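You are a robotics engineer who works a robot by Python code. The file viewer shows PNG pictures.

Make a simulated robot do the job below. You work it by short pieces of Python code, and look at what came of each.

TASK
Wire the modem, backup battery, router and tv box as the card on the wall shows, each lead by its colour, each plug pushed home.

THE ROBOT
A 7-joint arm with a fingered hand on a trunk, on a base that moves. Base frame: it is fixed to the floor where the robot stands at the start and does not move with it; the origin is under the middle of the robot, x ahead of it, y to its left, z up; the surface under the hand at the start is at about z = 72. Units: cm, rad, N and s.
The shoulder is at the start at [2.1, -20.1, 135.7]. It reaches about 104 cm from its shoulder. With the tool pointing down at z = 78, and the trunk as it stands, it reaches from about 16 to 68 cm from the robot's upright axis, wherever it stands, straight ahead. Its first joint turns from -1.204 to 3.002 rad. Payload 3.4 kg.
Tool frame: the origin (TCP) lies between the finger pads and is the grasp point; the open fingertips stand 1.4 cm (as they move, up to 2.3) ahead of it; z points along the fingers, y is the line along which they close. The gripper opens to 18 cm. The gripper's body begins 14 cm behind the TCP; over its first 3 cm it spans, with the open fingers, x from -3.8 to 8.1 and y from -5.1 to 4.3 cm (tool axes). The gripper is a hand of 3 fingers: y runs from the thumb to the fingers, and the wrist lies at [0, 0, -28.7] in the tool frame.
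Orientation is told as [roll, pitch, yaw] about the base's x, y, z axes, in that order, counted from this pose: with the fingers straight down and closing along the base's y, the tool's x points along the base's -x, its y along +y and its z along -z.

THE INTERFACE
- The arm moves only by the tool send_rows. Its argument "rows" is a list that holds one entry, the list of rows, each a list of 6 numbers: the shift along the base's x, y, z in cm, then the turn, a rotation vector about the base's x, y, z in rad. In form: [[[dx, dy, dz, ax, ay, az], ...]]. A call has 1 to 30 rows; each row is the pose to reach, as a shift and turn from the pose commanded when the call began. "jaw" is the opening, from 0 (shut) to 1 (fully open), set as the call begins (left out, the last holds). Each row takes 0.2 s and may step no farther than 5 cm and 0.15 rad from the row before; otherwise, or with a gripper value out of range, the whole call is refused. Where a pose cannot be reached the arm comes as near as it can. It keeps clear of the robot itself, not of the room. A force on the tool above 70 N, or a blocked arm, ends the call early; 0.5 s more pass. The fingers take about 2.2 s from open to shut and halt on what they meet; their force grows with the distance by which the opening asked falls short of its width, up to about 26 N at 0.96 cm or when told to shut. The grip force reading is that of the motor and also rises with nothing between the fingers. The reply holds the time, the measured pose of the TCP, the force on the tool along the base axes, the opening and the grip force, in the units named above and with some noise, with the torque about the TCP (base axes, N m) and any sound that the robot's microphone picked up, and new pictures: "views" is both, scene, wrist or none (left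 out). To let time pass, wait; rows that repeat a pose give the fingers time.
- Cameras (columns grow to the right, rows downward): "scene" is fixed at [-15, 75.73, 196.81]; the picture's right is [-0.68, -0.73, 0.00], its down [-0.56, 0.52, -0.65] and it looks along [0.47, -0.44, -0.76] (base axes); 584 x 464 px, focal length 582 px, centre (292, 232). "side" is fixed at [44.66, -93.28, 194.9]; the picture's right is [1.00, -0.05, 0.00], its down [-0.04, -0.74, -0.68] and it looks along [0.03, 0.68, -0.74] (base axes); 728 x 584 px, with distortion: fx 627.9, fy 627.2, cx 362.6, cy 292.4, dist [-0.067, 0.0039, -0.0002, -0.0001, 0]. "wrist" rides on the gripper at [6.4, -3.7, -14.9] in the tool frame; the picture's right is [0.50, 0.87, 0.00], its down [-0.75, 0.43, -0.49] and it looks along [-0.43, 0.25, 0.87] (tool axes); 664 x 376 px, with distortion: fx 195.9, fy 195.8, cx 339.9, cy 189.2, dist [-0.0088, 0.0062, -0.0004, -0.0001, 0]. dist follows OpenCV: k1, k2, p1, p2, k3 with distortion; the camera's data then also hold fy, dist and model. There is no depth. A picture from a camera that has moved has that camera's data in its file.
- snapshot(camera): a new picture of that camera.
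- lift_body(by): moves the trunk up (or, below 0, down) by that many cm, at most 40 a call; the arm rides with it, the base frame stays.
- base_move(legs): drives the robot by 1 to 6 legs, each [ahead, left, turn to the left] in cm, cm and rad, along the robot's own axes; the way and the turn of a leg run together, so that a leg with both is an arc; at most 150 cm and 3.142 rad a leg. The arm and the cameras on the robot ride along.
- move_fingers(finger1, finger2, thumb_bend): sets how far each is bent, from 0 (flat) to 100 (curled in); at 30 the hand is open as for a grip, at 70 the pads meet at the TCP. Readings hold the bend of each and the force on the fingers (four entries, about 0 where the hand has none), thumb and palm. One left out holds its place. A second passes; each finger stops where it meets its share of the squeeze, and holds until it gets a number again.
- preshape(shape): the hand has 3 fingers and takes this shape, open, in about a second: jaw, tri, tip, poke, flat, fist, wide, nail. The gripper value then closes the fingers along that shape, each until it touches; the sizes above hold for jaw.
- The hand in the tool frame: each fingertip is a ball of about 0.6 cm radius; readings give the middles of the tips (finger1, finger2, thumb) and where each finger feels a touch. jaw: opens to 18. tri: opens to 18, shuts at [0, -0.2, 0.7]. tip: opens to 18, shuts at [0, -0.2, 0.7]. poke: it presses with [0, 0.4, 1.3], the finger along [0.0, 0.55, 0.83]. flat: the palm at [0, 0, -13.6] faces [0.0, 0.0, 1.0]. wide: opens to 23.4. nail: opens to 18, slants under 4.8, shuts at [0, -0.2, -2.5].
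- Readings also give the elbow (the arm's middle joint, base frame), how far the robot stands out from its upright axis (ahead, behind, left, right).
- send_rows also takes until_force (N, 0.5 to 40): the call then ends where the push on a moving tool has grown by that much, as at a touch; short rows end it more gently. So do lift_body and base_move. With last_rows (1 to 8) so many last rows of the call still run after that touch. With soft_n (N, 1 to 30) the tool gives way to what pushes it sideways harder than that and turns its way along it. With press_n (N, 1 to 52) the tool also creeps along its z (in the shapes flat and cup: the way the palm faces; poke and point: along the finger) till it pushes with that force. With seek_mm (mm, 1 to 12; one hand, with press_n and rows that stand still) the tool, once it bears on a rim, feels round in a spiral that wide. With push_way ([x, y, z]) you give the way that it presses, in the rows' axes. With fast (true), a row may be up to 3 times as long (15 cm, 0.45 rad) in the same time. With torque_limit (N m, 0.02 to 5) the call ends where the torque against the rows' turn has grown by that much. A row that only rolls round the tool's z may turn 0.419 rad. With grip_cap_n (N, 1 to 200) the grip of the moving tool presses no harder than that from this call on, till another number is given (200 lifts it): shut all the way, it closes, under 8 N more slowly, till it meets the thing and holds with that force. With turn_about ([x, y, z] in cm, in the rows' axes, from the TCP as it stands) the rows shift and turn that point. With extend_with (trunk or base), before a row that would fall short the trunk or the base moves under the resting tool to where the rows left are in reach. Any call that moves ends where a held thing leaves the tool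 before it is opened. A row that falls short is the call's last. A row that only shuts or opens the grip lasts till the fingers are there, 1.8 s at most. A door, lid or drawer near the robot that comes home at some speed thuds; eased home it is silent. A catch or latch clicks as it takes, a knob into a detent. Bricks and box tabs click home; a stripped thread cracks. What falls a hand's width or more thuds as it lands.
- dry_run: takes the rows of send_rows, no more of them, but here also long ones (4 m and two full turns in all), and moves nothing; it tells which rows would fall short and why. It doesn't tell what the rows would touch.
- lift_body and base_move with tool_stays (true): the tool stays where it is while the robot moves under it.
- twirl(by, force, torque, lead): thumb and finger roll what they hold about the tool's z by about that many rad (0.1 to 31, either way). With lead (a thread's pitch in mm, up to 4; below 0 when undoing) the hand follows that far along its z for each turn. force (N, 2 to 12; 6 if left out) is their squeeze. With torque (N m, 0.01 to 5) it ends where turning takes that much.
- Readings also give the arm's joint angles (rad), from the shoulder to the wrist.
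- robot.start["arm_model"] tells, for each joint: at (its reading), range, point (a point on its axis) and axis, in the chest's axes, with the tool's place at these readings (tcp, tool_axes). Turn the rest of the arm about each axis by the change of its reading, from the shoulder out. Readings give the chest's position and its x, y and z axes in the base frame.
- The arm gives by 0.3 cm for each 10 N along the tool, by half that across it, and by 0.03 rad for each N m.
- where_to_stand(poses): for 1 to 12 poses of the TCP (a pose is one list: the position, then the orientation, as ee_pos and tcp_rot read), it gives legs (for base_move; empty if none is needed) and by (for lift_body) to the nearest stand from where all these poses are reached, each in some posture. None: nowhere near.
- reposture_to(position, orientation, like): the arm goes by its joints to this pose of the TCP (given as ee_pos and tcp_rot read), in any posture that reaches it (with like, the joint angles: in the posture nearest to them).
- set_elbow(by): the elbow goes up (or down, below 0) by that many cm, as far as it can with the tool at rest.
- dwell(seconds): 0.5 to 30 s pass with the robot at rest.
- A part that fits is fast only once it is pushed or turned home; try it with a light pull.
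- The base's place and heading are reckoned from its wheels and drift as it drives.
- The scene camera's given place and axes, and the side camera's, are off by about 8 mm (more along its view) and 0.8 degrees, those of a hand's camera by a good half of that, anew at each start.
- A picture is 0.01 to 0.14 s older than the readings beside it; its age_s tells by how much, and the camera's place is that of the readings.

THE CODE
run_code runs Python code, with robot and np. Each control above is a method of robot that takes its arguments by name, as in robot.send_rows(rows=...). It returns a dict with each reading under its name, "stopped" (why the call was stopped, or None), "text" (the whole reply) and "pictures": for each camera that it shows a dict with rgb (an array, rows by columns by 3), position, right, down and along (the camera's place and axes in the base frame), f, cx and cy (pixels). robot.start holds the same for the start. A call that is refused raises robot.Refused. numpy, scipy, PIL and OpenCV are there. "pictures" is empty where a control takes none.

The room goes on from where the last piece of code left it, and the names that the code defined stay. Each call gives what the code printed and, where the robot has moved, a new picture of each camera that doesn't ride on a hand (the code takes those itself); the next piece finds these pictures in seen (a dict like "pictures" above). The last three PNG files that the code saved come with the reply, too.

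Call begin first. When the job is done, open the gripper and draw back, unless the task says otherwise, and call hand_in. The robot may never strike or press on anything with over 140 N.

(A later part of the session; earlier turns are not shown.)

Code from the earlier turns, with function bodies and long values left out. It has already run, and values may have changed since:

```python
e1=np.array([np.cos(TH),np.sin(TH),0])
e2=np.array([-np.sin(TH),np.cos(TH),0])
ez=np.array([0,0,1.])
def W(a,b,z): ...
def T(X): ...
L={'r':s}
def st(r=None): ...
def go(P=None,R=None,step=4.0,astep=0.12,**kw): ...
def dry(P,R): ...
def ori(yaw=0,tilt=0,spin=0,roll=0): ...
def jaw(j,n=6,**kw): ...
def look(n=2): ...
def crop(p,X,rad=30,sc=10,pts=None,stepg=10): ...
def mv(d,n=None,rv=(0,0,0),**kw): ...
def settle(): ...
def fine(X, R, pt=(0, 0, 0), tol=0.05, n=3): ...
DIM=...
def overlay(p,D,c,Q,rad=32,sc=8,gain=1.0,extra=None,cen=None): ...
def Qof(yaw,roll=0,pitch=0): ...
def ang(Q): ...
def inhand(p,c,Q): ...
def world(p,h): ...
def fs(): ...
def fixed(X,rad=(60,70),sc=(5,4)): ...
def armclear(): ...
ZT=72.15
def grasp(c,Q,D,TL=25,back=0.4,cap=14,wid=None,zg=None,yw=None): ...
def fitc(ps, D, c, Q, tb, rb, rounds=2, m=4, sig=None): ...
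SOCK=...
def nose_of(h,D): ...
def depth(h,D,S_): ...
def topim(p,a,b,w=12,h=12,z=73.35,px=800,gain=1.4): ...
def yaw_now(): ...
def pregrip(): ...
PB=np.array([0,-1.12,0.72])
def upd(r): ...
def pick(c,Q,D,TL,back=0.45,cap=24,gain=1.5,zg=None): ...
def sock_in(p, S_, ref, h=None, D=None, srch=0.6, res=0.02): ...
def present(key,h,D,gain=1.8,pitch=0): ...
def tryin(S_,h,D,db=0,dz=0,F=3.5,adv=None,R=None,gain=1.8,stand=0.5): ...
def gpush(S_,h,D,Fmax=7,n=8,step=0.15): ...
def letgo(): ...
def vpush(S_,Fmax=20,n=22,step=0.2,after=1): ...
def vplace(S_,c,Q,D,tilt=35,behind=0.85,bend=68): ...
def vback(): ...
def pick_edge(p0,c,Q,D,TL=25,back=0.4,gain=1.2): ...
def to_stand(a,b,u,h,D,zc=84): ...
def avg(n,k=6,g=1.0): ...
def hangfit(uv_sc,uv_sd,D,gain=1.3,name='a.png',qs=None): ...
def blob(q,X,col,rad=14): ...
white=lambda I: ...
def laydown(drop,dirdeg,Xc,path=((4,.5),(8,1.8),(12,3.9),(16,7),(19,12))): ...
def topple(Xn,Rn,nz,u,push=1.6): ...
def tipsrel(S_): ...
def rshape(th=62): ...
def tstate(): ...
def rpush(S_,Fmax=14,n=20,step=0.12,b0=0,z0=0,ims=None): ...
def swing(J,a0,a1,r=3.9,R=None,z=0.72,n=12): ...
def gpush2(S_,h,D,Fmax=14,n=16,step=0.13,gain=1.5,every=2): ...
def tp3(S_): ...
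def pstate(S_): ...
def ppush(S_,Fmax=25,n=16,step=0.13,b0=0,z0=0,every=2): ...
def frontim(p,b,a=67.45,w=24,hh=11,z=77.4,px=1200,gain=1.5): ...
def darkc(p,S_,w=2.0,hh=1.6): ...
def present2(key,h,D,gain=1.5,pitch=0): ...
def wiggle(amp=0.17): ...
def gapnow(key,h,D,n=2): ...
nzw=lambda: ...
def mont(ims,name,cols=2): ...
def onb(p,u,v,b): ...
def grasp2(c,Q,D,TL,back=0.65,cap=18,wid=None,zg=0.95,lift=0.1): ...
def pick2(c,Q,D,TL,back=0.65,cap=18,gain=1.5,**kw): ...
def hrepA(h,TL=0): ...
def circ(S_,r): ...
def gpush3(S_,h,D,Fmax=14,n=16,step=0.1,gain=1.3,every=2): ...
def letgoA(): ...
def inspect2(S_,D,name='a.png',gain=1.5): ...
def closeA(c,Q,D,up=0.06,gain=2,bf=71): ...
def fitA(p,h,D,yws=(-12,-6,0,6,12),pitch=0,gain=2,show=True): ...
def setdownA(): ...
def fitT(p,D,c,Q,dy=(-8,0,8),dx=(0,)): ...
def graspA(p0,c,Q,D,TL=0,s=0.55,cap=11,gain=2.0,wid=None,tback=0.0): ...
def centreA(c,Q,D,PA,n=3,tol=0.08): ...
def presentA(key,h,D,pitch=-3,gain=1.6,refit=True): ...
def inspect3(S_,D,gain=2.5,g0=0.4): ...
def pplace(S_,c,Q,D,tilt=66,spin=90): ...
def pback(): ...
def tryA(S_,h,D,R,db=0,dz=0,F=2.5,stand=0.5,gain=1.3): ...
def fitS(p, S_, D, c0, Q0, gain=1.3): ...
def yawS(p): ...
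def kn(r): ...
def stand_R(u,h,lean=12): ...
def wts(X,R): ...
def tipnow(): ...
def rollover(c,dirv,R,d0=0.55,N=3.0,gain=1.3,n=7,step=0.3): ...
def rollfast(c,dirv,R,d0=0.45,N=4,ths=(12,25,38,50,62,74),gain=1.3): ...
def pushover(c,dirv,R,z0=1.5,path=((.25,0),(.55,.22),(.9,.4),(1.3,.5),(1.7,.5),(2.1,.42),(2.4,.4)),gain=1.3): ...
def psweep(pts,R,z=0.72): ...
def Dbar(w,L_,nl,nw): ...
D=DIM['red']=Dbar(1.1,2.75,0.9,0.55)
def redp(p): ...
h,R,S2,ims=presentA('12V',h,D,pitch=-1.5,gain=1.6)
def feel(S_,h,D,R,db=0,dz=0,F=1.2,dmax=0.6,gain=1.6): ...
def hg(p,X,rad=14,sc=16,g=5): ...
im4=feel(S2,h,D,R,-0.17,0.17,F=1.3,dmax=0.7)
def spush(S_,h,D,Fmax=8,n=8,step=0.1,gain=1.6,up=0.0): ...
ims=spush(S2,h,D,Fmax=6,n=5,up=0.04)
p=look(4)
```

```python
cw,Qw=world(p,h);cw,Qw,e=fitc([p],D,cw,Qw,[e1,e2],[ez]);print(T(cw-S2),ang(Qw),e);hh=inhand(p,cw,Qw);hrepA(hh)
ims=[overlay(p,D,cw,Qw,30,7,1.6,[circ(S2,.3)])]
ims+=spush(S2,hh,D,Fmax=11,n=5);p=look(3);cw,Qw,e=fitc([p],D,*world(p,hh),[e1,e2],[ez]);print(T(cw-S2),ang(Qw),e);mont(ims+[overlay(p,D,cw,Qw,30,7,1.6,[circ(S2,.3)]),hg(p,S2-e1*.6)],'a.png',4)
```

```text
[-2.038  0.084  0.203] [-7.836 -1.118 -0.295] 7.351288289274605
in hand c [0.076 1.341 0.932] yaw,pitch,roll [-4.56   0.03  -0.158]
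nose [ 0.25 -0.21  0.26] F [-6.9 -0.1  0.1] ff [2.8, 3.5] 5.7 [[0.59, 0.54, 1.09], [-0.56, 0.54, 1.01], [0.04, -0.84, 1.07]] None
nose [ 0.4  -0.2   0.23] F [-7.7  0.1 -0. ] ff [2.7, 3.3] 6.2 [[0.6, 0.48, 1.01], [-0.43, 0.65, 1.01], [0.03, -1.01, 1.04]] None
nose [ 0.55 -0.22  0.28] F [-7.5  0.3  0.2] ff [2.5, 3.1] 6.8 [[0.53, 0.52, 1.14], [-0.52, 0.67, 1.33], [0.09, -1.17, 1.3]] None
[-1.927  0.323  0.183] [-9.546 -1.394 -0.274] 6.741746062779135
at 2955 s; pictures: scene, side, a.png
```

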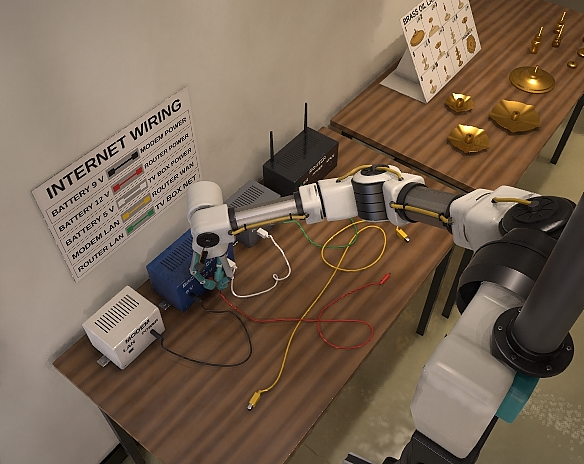

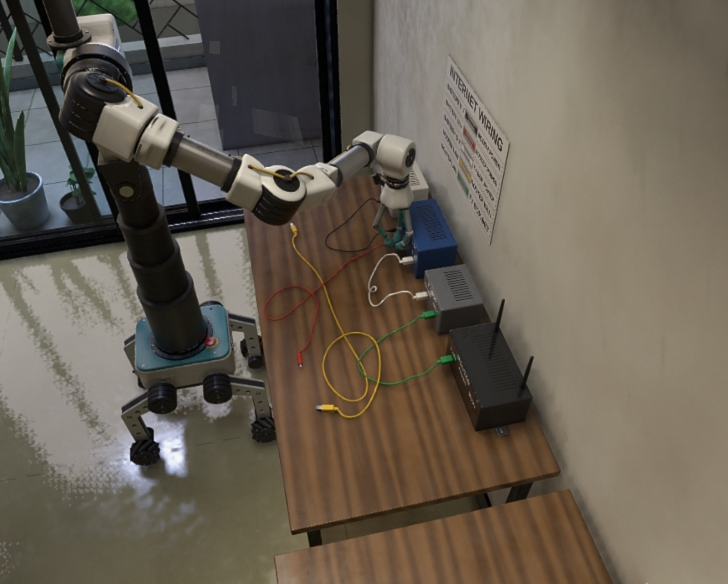

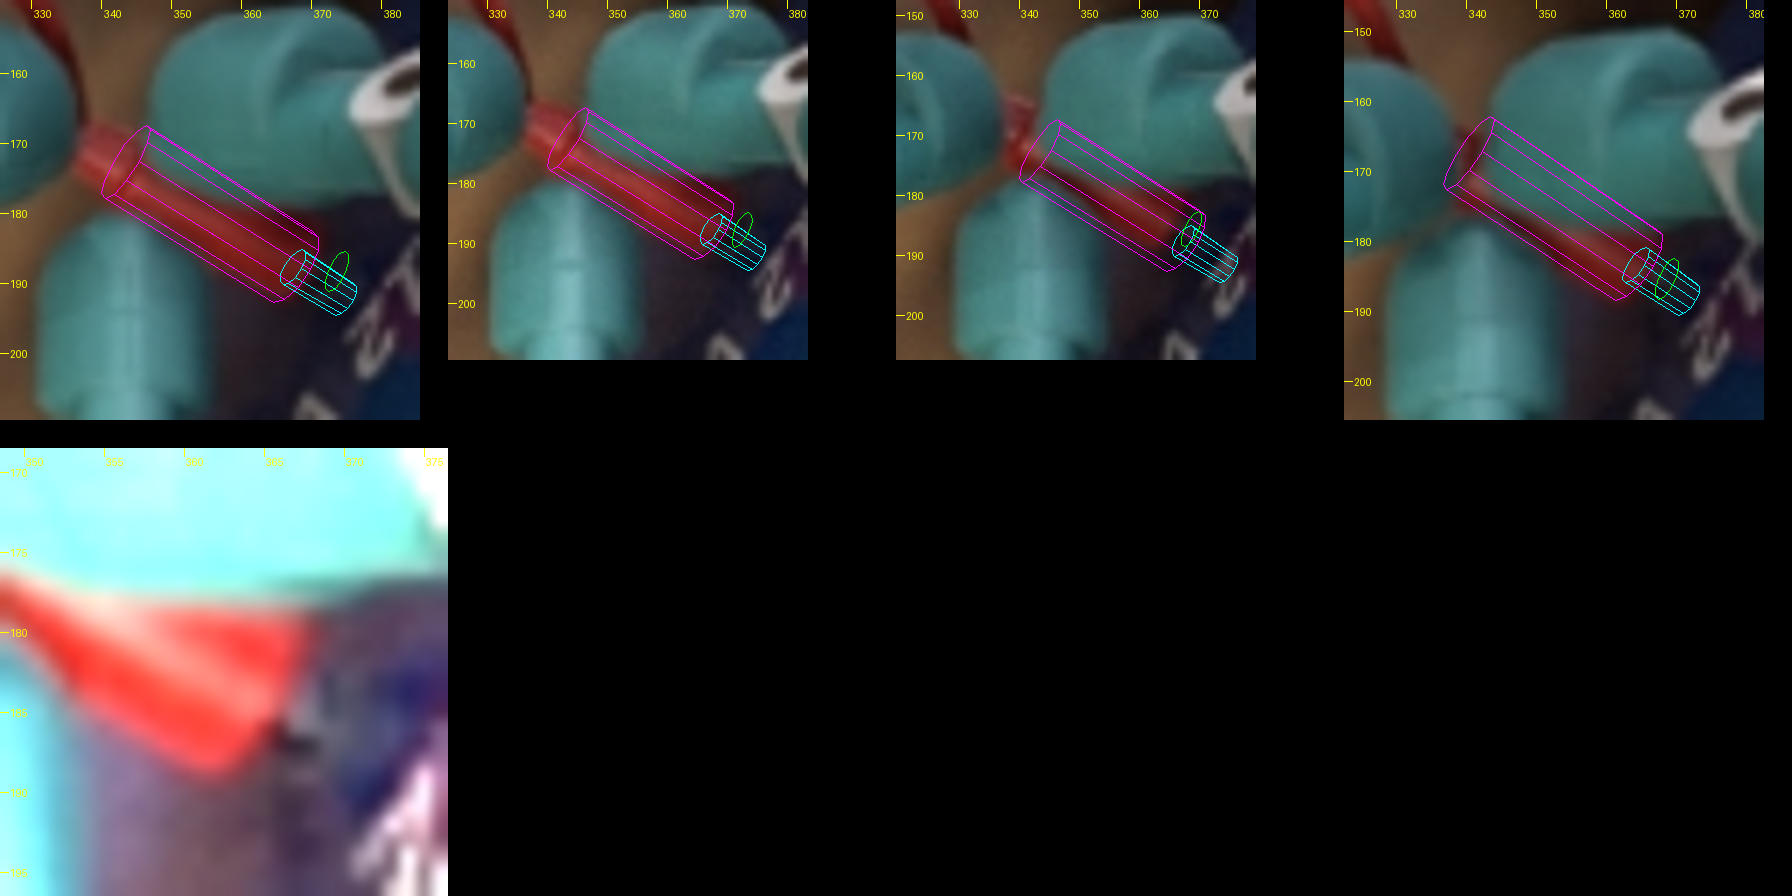

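```python
settle();fs();print(L['r']['bend']);qs=[avg('scene',8),avg('side',8)];p=look(3)
mont([crop(dict(q,rgb=q['rgb']*1.6),S2-e1*2,20,14) for q in qs]+[crop(dict(p,rgb=p['rgb']*2),S2-e1*2.5,35,8)],'a.png',3)
```

```text
ff [2.7, 3.9, 0.0] gf 2.8 tips [[0.92, 0.24, 0.81], [-0.7, 0.28, 0.93], [-0.02, -1.19, 0.83]] touch [[0.64, 0.36, 1.52], [-0.54, 0.5, 1.48], None] F [ 0.699 -1.004  0.81 ]
[69.0, 69.0, 68.0]
at 2957 s; pictures: scene, side, a.png
```

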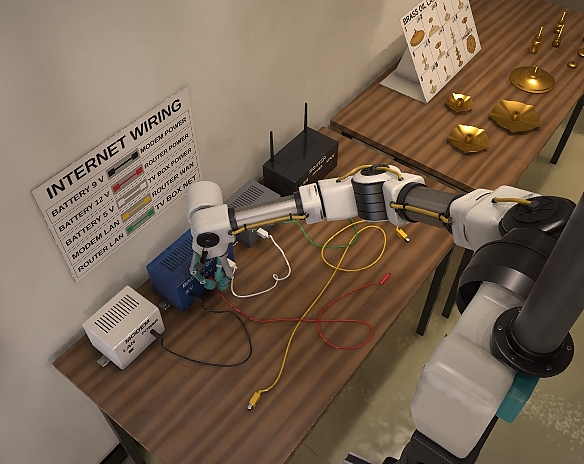

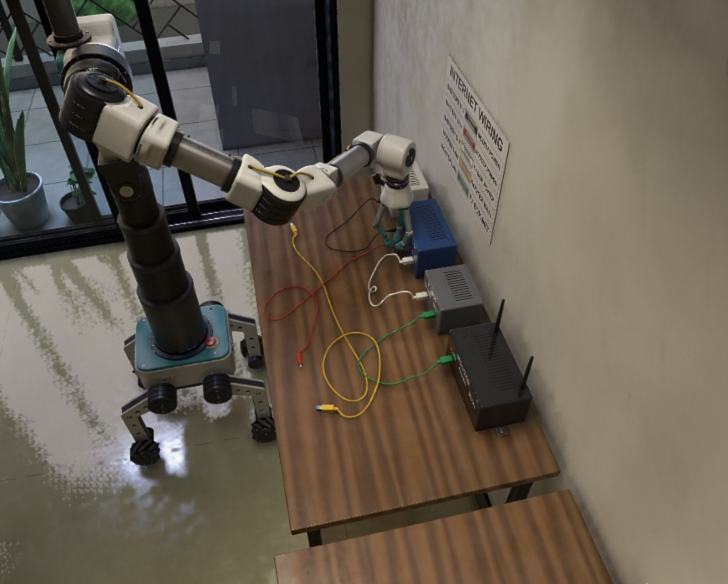

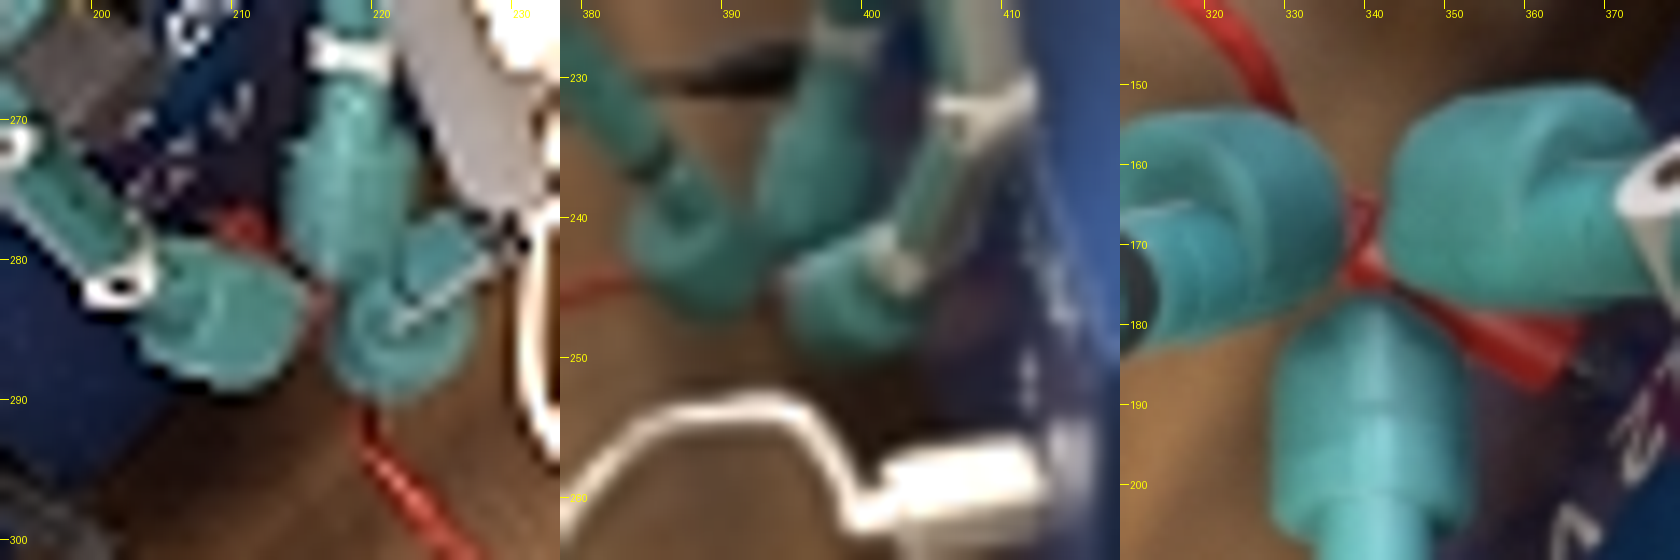

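```python
upd(robot.move_fingers(thumb_bend=64));upd(robot.move_fingers(finger1=66,finger2=66));settle();fs();p=look(3)
mont([crop(dict(p,rgb=p['rgb']*2),S2-e1*2.5,40,8),hg(p,S2-e1*.6)]+fixed(S2,(30,36),(6,5)),'a.png',4)
```

```text
ff [1.3, 0.0, 0.1] gf 1.0 tips [[1.56, 0.2, 0.74], [-1.43, 0.62, 0.89], [-0.03, -1.99, 0.7]] touch [[4.66, 2.9, -5.09], None, None] F [-2.026 -0.33   0.71 ]
at 2964 s; pictures: scene, side, a.png
```

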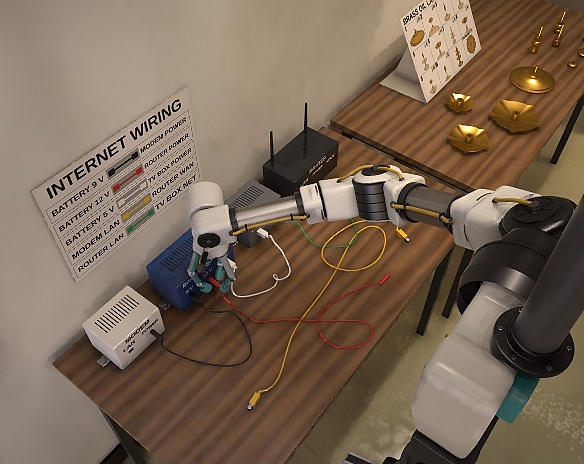

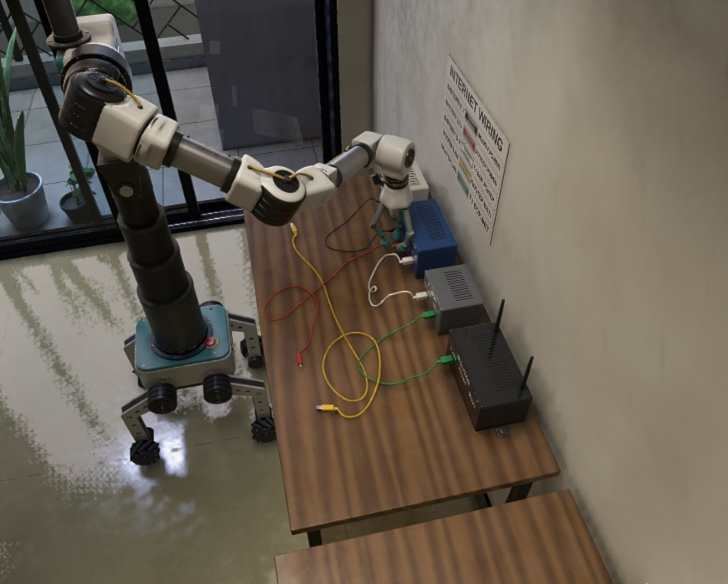

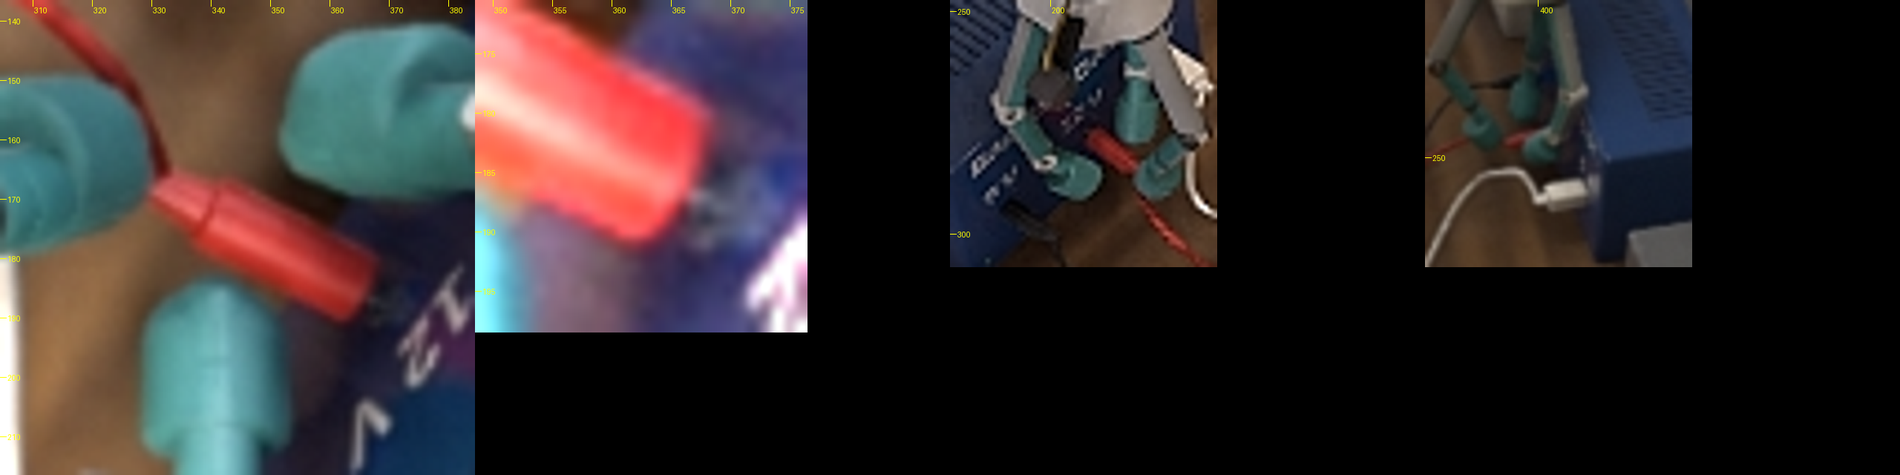

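```python
mv(ez*0.5-e1*0.4,2);mv(ez*1.5-e1*0.4,3);mv(W(-3,0,2.5),3);upd(robot.move_fingers(finger1=54,finger2=54,thumb_bend=54))
go(SOCK['12V']+W(-7,0,6),ori(-30,10,-30))
c,Q,ps=inspect3(SOCK['12V'],D,2.0,0.5)
```

```text
[-1.863  0.069 -0.205] [-1.018 -5.873  0.073] 6.45896492627258 front [-0.495  0.045 -0.064]
at 2981 s; pictures: scene, side, a.png
```

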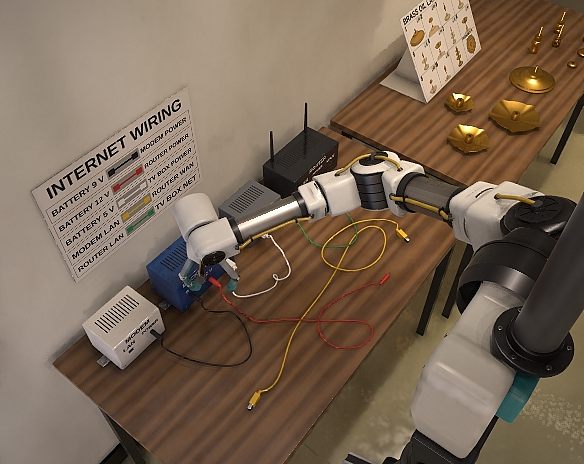

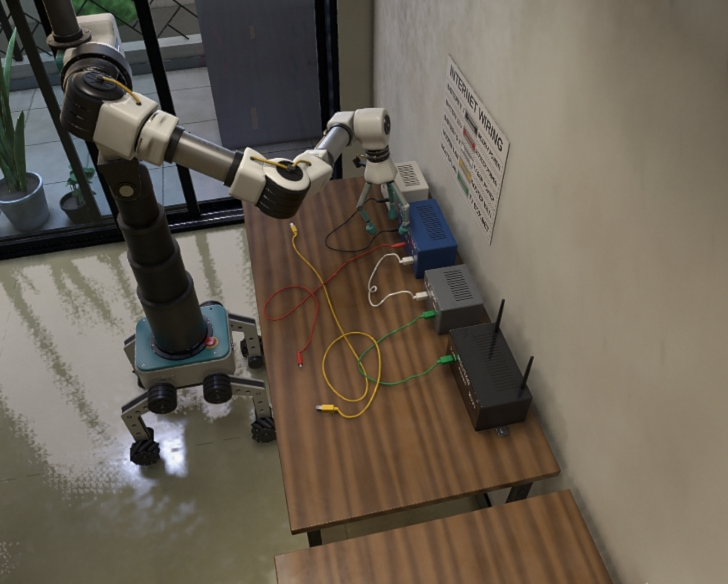

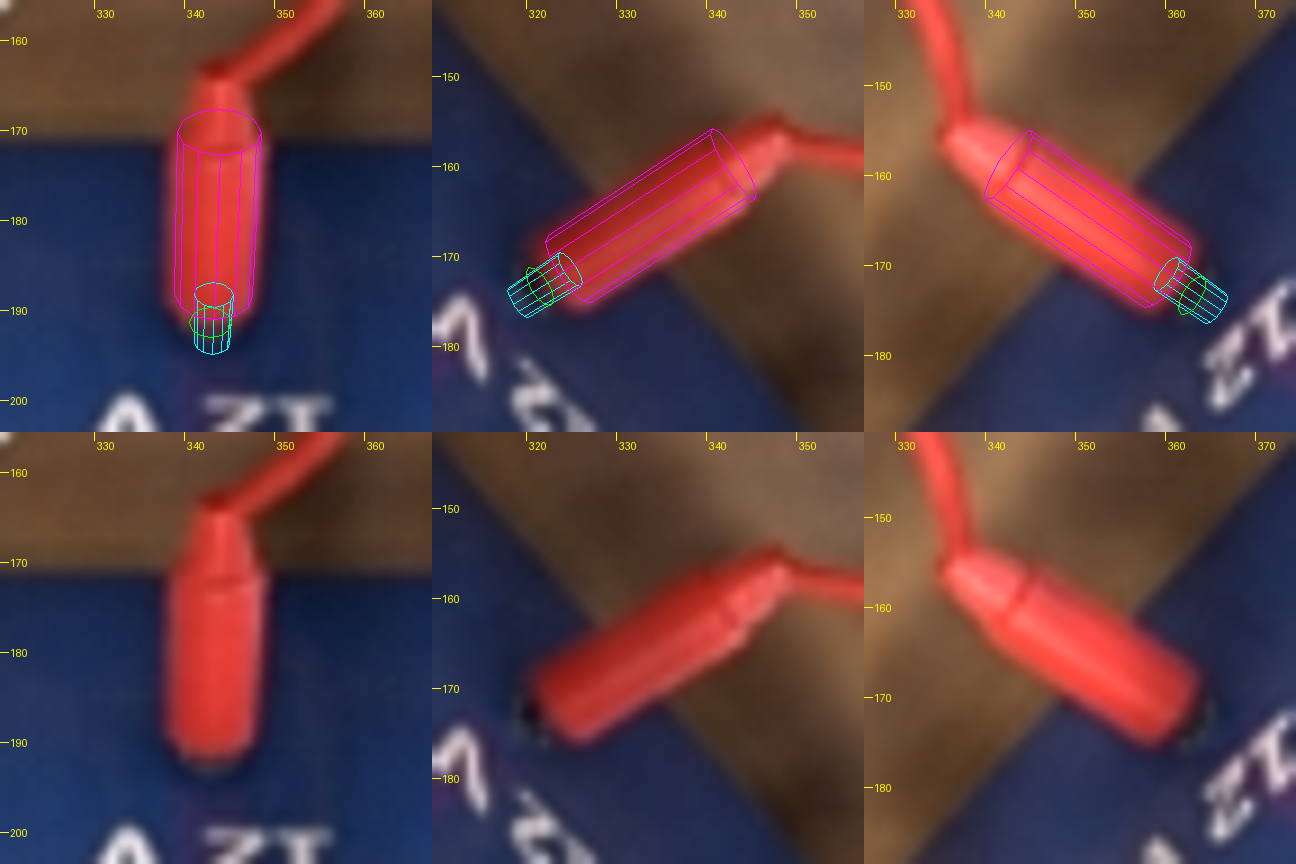

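```python
S_=SOCK['12V'];t,F=pplace(S_,c,Q,D);p=look(2);mont([crop(dict(p,rgb=p['rgb']*1.4),S_-e1*3,36,7)]+fixed(S_-e1*3,(30,36),(7,6)),'a.png',3)
```

```text
relief end [-4.175  0.11  -0.295] PP [0.073 0.313 0.693]
arm clear: table 7.1 wall 43.7 elbow [ 27.402  -4.454 112.776]
[-0.049 -0.084 -0.054]
arm clear: table 6.2 wall 42.5 elbow [ 27.586  -3.669 112.306]
tips [-5.08  0.11 -0.32] F [-0.4 -0.  -0.4] ff [0.0, 0.0, 0.0] 0.1 None None
tips [-4.95  0.11 -0.26] F [-1.1  0.4 -0.2] ff [0.0, 0.0, 0.1] 0.0 None None
tips [-4.89  0.14 -0.3 ] F [-2.   0.6 -0.6] ff [0.1, 0.0, 0.0] 0.0 None None
tips [-4.78  0.03 -0.31] F [-3.2  0.3 -0. ] ff [0.0, 0.1, 0.0] 0.0 None None
at 3007 s; pictures: scene, side, a.png
```

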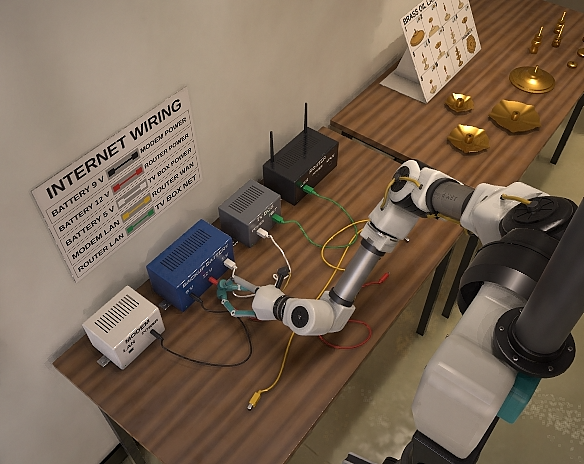

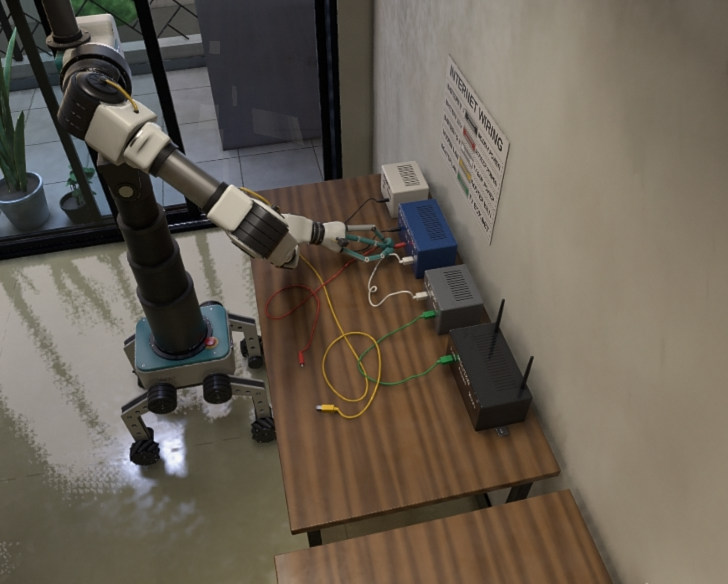

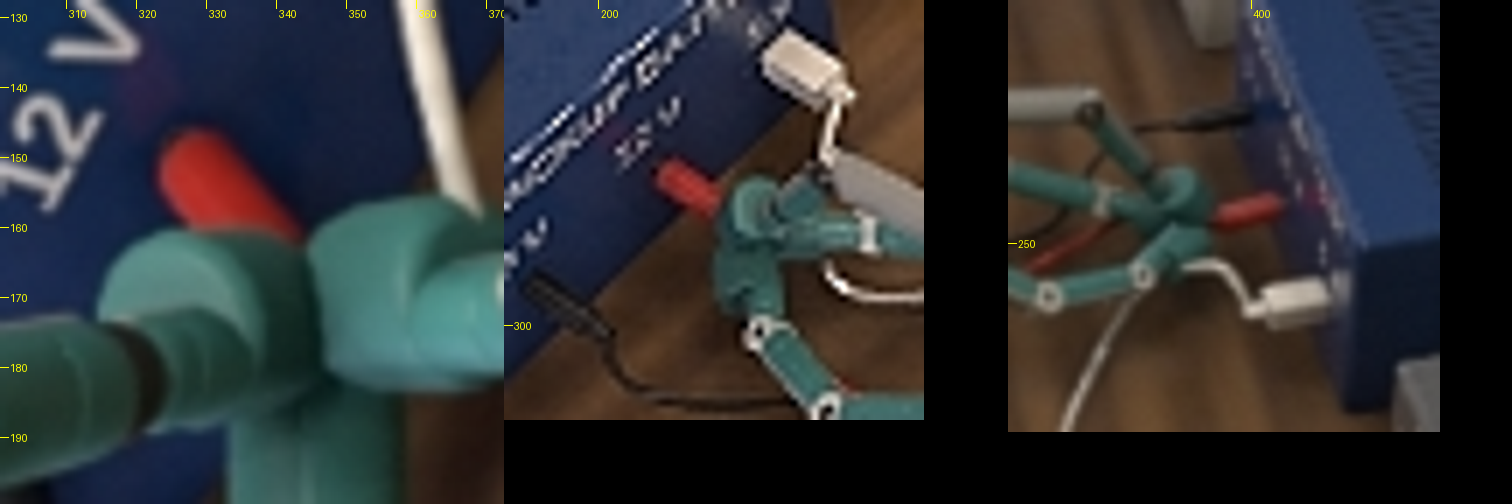

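```python
ims=ppush(S_,30,n=24);print(L['heard']);mont(ims,'a.png',4)
```

```text
tips [-4.78  0.03 -0.31] F [-2.6  0.4  0.1] ff [0.1, 0.0, 0.1] 0.0 None None
tips [-4.81  0.08 -0.25] F [-4.2  0.5 -0.4] ff [0.0, 0.1, 0.0] 0.0 None None
tips [-4.83 -0.01 -0.21] F [-5.3  0.2  0. ] ff [0.0, 0.1, 0.0] 0.0 None None
tips [-4.74 -0.08 -0.25] F [-5.9  0.1 -0.1] ff [0.0, 0.0, 0.0] 0.0 None None
tips [-4.8   0.01 -0.11] F [-6.9  0.4 -0.2] ff [0.0, 0.0, 0.1] 0.0 None None
tips [-4.8  -0.   -0.18] F [-9.2 -0.1  0. ] ff [0.0, 0.0, 0.0] 0.1 None None
tips [-4.76  0.11 -0.08] F [-9.5  0.3 -0.2] ff [0.1, 0.0, 0.0] 0.1 None None
** EXTRA {'heard': 'snap'}
tips [-4.43 -0.05 -0.  ] F [-8.3 -0.2 -0. ] ff [0.0, 0.0, 0.0] 0.1 None snap
tips [-4.27 -0.01  0.  ] F [-9.  -0.1 -0. ] ff [0.1, 0.1, 0.0] 0.1 None snap
snap
at 3022 s; pictures: scene, side, a.png
```

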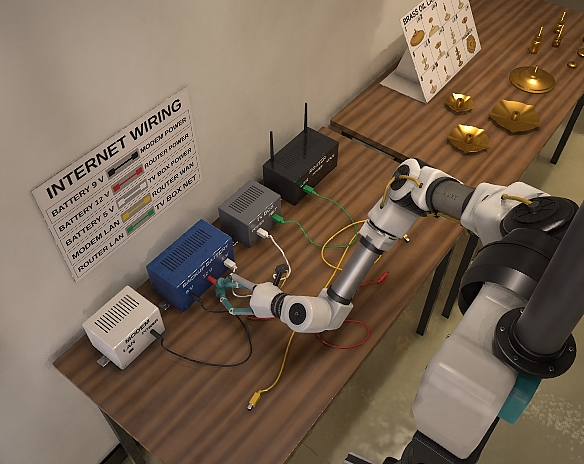

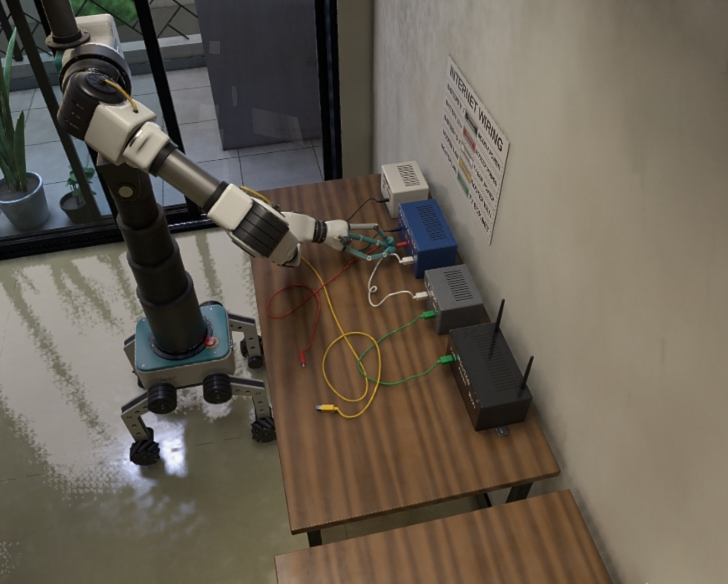

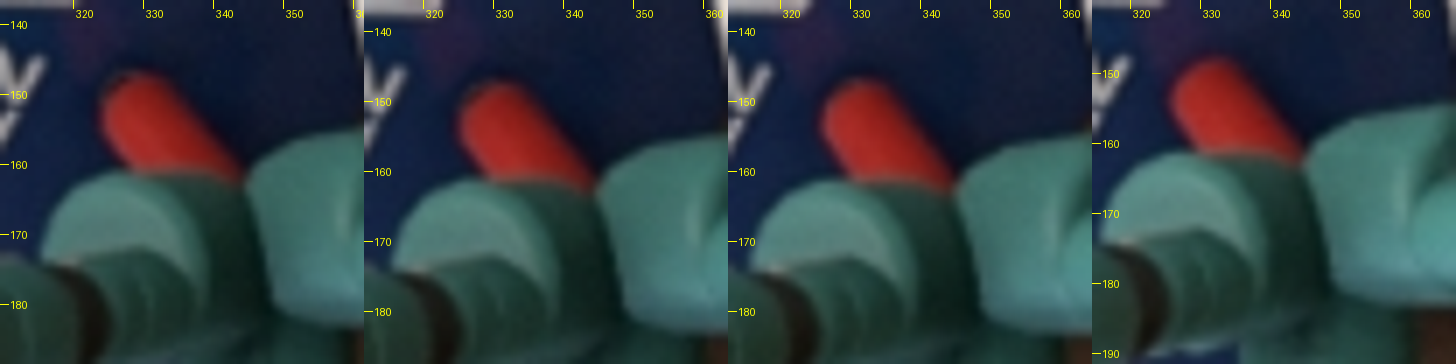

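```python
for k in range(2): mv(e1*0.12,2);pstate(S_)
pback();c,Q,ps=inspect3(S_,D,2.0,0.0)
```

```text
tips [-4.26  0.   -0.01] F [-10.3  -0.    0.6] ff [0.0, 0.0, 0.0] 0.0 None snap
tips [-4.24  0.02 -0.04] F [-15.1  -0.    1.8] ff [0.0, 0.1, 0.0] 0.0 None snap
[-1.532  0.016  0.1  ] [0.664 1.617 0.009] 9.724000151641421 front [-0.157  0.032  0.061]
at 3046 s; pictures: scene, side, a.png
```

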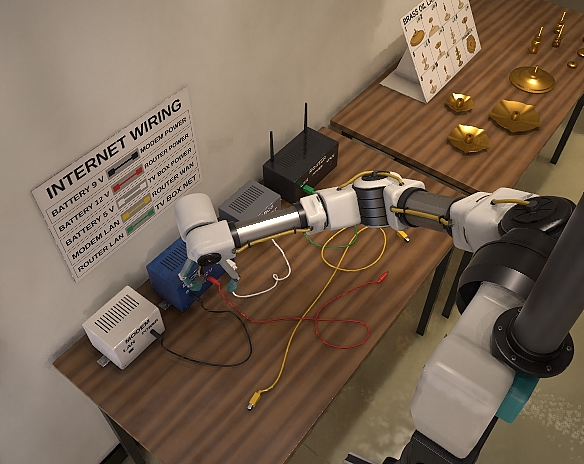

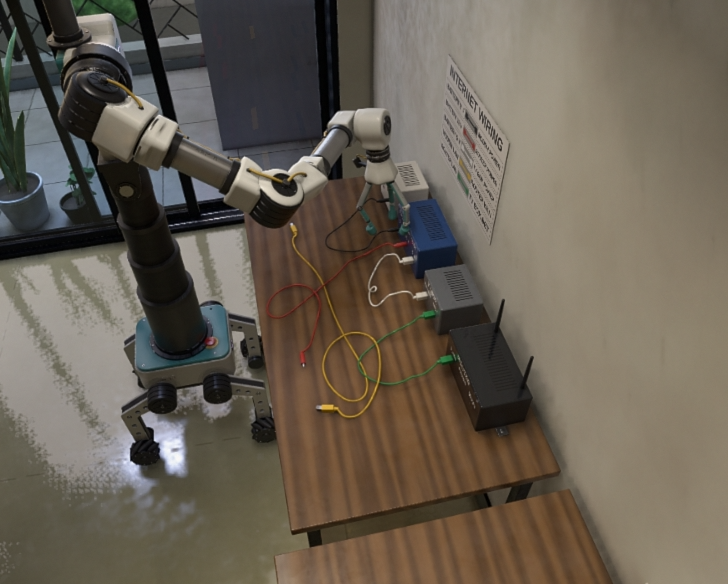

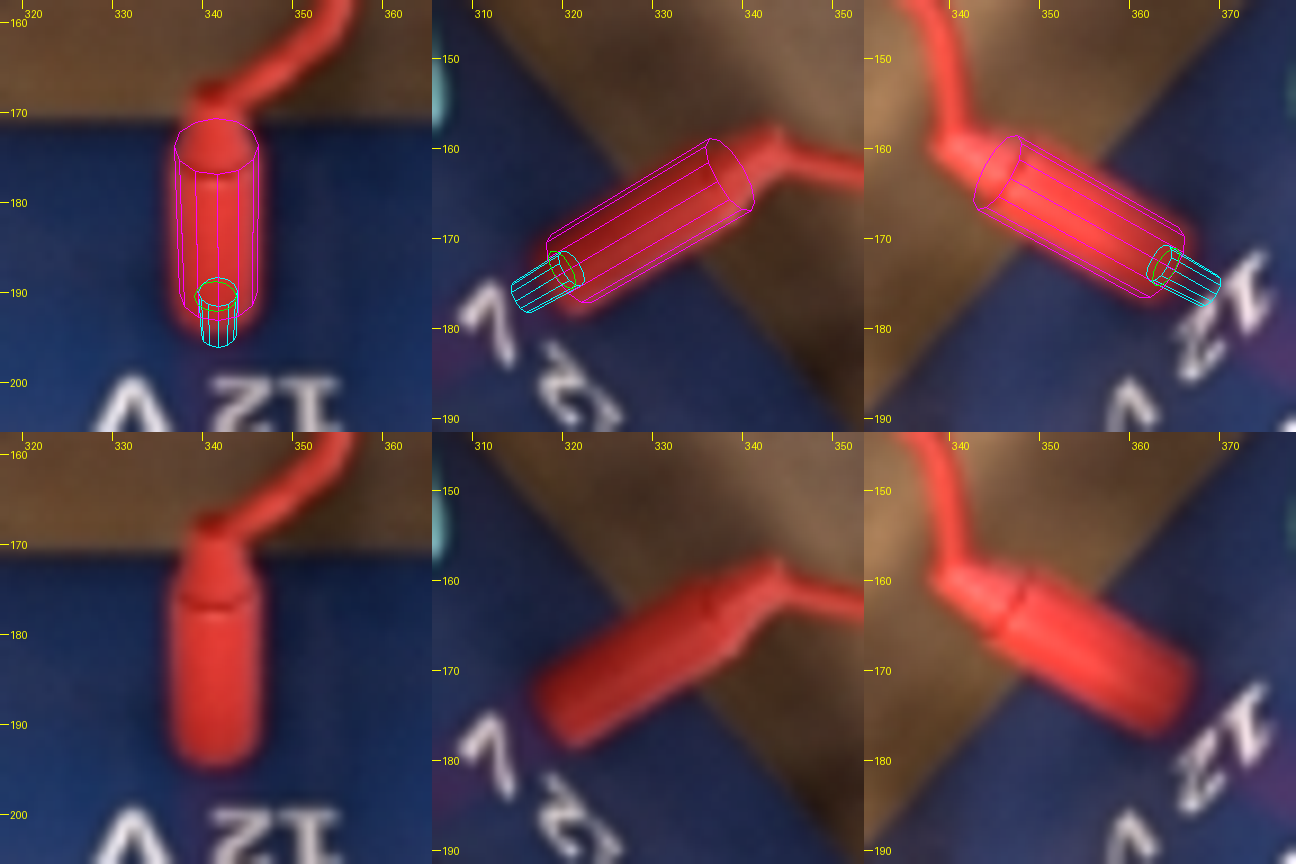

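```python
D=DIM['rj'];TL=40
go(W(56,28,88),ori(-20,5,-30));go(W(40,38,81),ori(10,0,0));jaw(0.5,3);p0=look(4);c,Q,e=fitT(p0,D,W(38.4,38.5,ZT+D['w']/2),Qof(98,90));print(T(c),ang(Q),e)
hn=(np.array([-0.3,-0.93,1.15]),ori(0,TL,0).T@Qof(0,90))
for a,b,yw in ((33,46,105),(36,46,100),(39,47,90),(42,47,75),(46,46,60)):
    for rho in (10,25):
        Rn=Qof(yw,180-rho,38)@hn[1].T;X=W(a,b,ZT+2.5);print((a,b,yw,rho),wts(X,Rn),'wrist',np.round(T(X-Rn[:,2]*28.7),1),'thumb knuckle z %.1f'%(T(X+Rn@np.array([0,-5.7,-7.5]))[2]-ZT))
mont([topim(p0,40,36,30,30,72.6,700,1.4),overlay(p0,D,c,Q,30,7,1.3)],'a.png',2)
```

```text
[38.378 38.489 72.925] [99.42  0.   90.  ] 8.76249730825937
(33, 46, 105, 10) ([], -30.0) wrist [57.1 39.8 89. ] thumb knuckle z 1.8
(33, 46, 105, 25) ([], -20.0) wrist [54.5 42.6 93.3] thumb knuckle z 3.3
(36, 46, 100, 10) ([], -30.0) wrist [59.4 37.8 89. ] thumb knuckle z 1.8
(36, 46, 100, 25) ([], -30.0) wrist [57.2 40.8 93.3] thumb knuckle z 3.3
(39, 47, 90, 10) ([], -30.0) wrist [60.7 34.8 89. ] thumb knuckle z 1.8
(39, 47, 90, 25) ([], -30.0) wrist [58.9 38.2 93.3] thumb knuckle z 3.3
(42, 47, 75, 10) ([], -30.0) wrist [59.8 29.6 89. ] thumb knuckle z 1.8
(42, 47, 75, 25) ([], -20.0) wrist [59.  33.3 93.3] thumb knuckle z 3.3
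(46, 46, 60, 10) ([], -20.0) wrist [58.7 24.6 89. ] thumb knuckle z 1.8
(46, 46, 60, 25) ([], -20.0) wrist [58.8 28.4 93.3] thumb knuckle z 3.3
at 3053 s; pictures: scene, side, a.png
```

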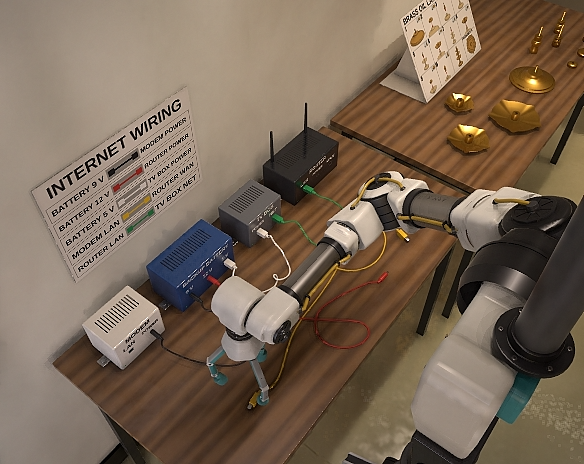

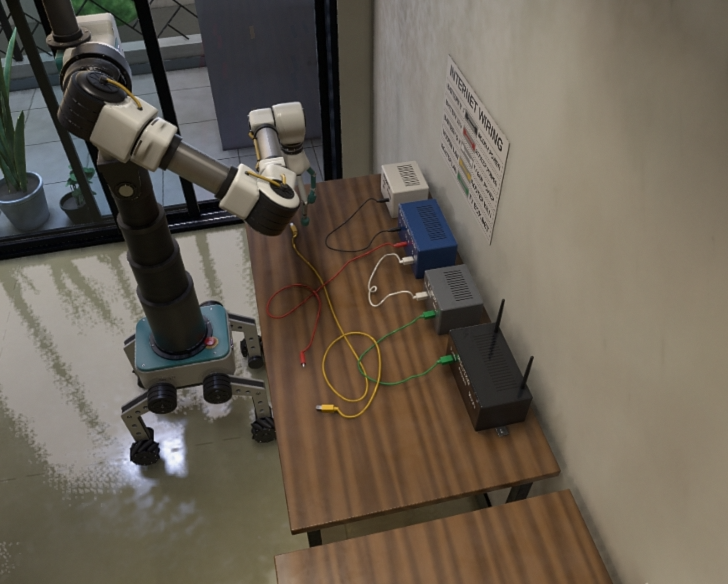

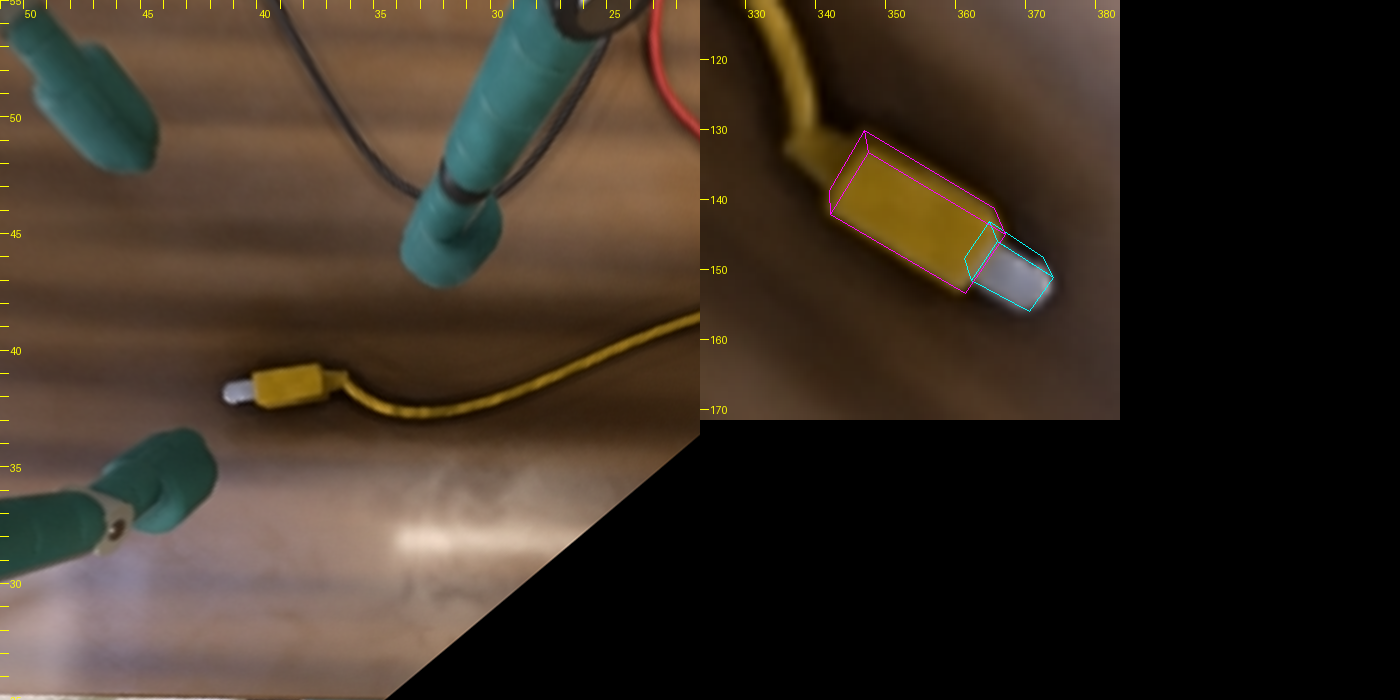

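```python
go(W(40,38,85),ori(60,0,0));r=upd(robot.lift_body(by=-26,tool_stays=True));st();armclear();print(L['r']['chest position'],L['r']['trunk travel left (down, up)'])
go(W(39,36,80),ori(99,25,0));st();armclear()
Rn=Qof(85,180-18,38)@hn[1].T;dry(W(41,47,ZT+6),Rn)
```

```text
t 3059.3 T [40.14 37.86 85.11] rpy [-0.001, -0.003, 1.218] F [-1.298  0.123 -1.3  ] w 8.99 gf 0.1 stop None q [1.669, 0.365, -1.211, 2.356, 1.698, -1.881, -0.637]
arm clear: table 21.9 wall 29.5 elbow [ 44.506   3.943 102.86 ]
[0.12, 34.89, 107.01] [-17.6, 36.6]
t 3064.0 T [39.079 35.831 79.9  ] rpy [-0.002, -0.437, 1.896] F [0.214 0.064 0.1  ] w 8.99 gf 0.0 stop None q [2.719, 0.368, -2.485, 2.52, 2.086, -0.25, -1.906]
arm clear: table 28.9 wall 37.0 elbow [ 31.775   2.843 134.205]
every row is in reach
fingertips at the last pose, as now bent (base frame): [[28.4, 51.8, 81.0], [33.3, 58.6, 78.2], [33.6, 50.9, 73.8]]
at 3064 s; pictures: scene, side
```

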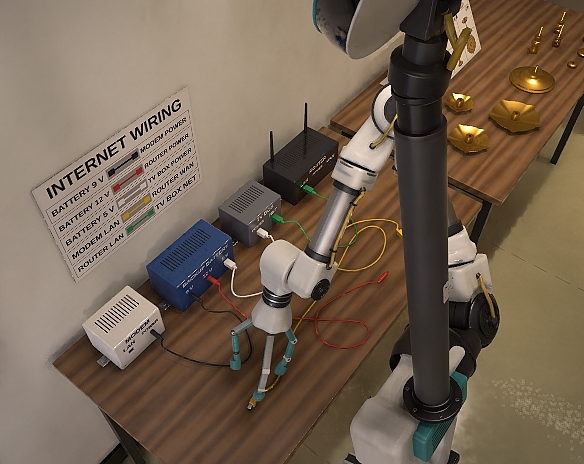

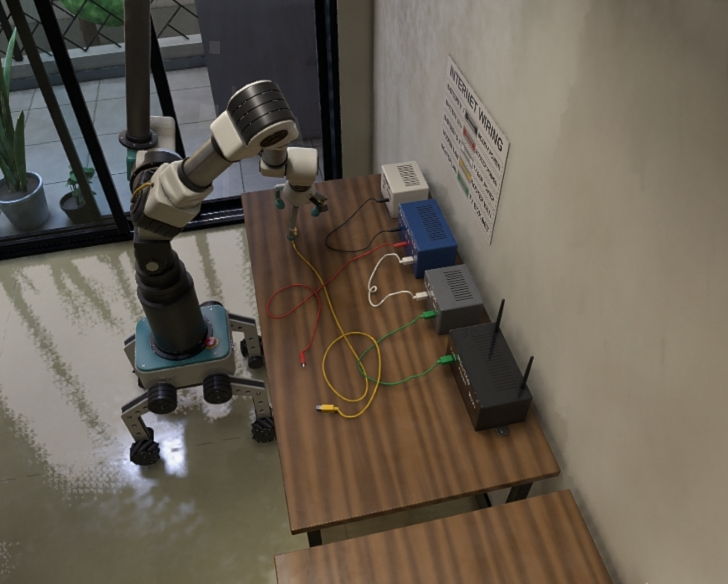

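```python
TL=35;R=ori(ang(Q)[0],TL,0);pregrip();go(c+ez*3.0-R@PB,R,step=1.5,astep=.08);armclear();st()
p=look();c1,Q1,e=fitc([p],D,c,Q,[e1,e2],[ez]);print('near',T(c1),ang(Q1),round(e,1));ims=[overlay(p,D,c1,Q1,30,7,1.3)]
pa=grasp(c1,Q1,D,TL=TL,back=0.45,cap=14,wid=D['t'],zg=ZT+1.12);c2,Q2,e=fitc([pa],D,c1,Q1,[e1,e2],[ez]);print('seen at',T(c2-c1),ang(Q2),inhand(pa,c2,Q2)[0])
mont(ims+[overlay(pa,D,c2,Q2,30,7,1.3)],'a.png',2)
```

```text
arm clear: table 23.1 wall 37.8 elbow [ 34.847   4.72  131.955]
t 3067.7 T [37.194 37.902 76.48 ] rpy [0.003, -0.607, 1.912] F [-0.489  0.693 -0.7  ] w 2.15 gf 0.0 stop None q [2.627, 0.312, -2.573, 2.527, 2.281, 0.017, -2.208]
near [38.431 38.402 72.925] [97.748 -0.    90.   ] 8.5
at grasp [ 0.043  0.054 -0.057]
ff [0.0, 0.1, 0.0] gf 0.0 tips [[0.73, 0.36, 0.69], [-0.68, 0.53, 0.77], [-0.05, -3.08, 0.92]] touch None F [-0.189 -0.038 -0.47 ]
seen at [ 0.005 -0.014  0.   ] [98.246 -0.    90.   ] [-0.152 -0.903  1.178]
at 3077 s; pictures: scene, side, a.png
```

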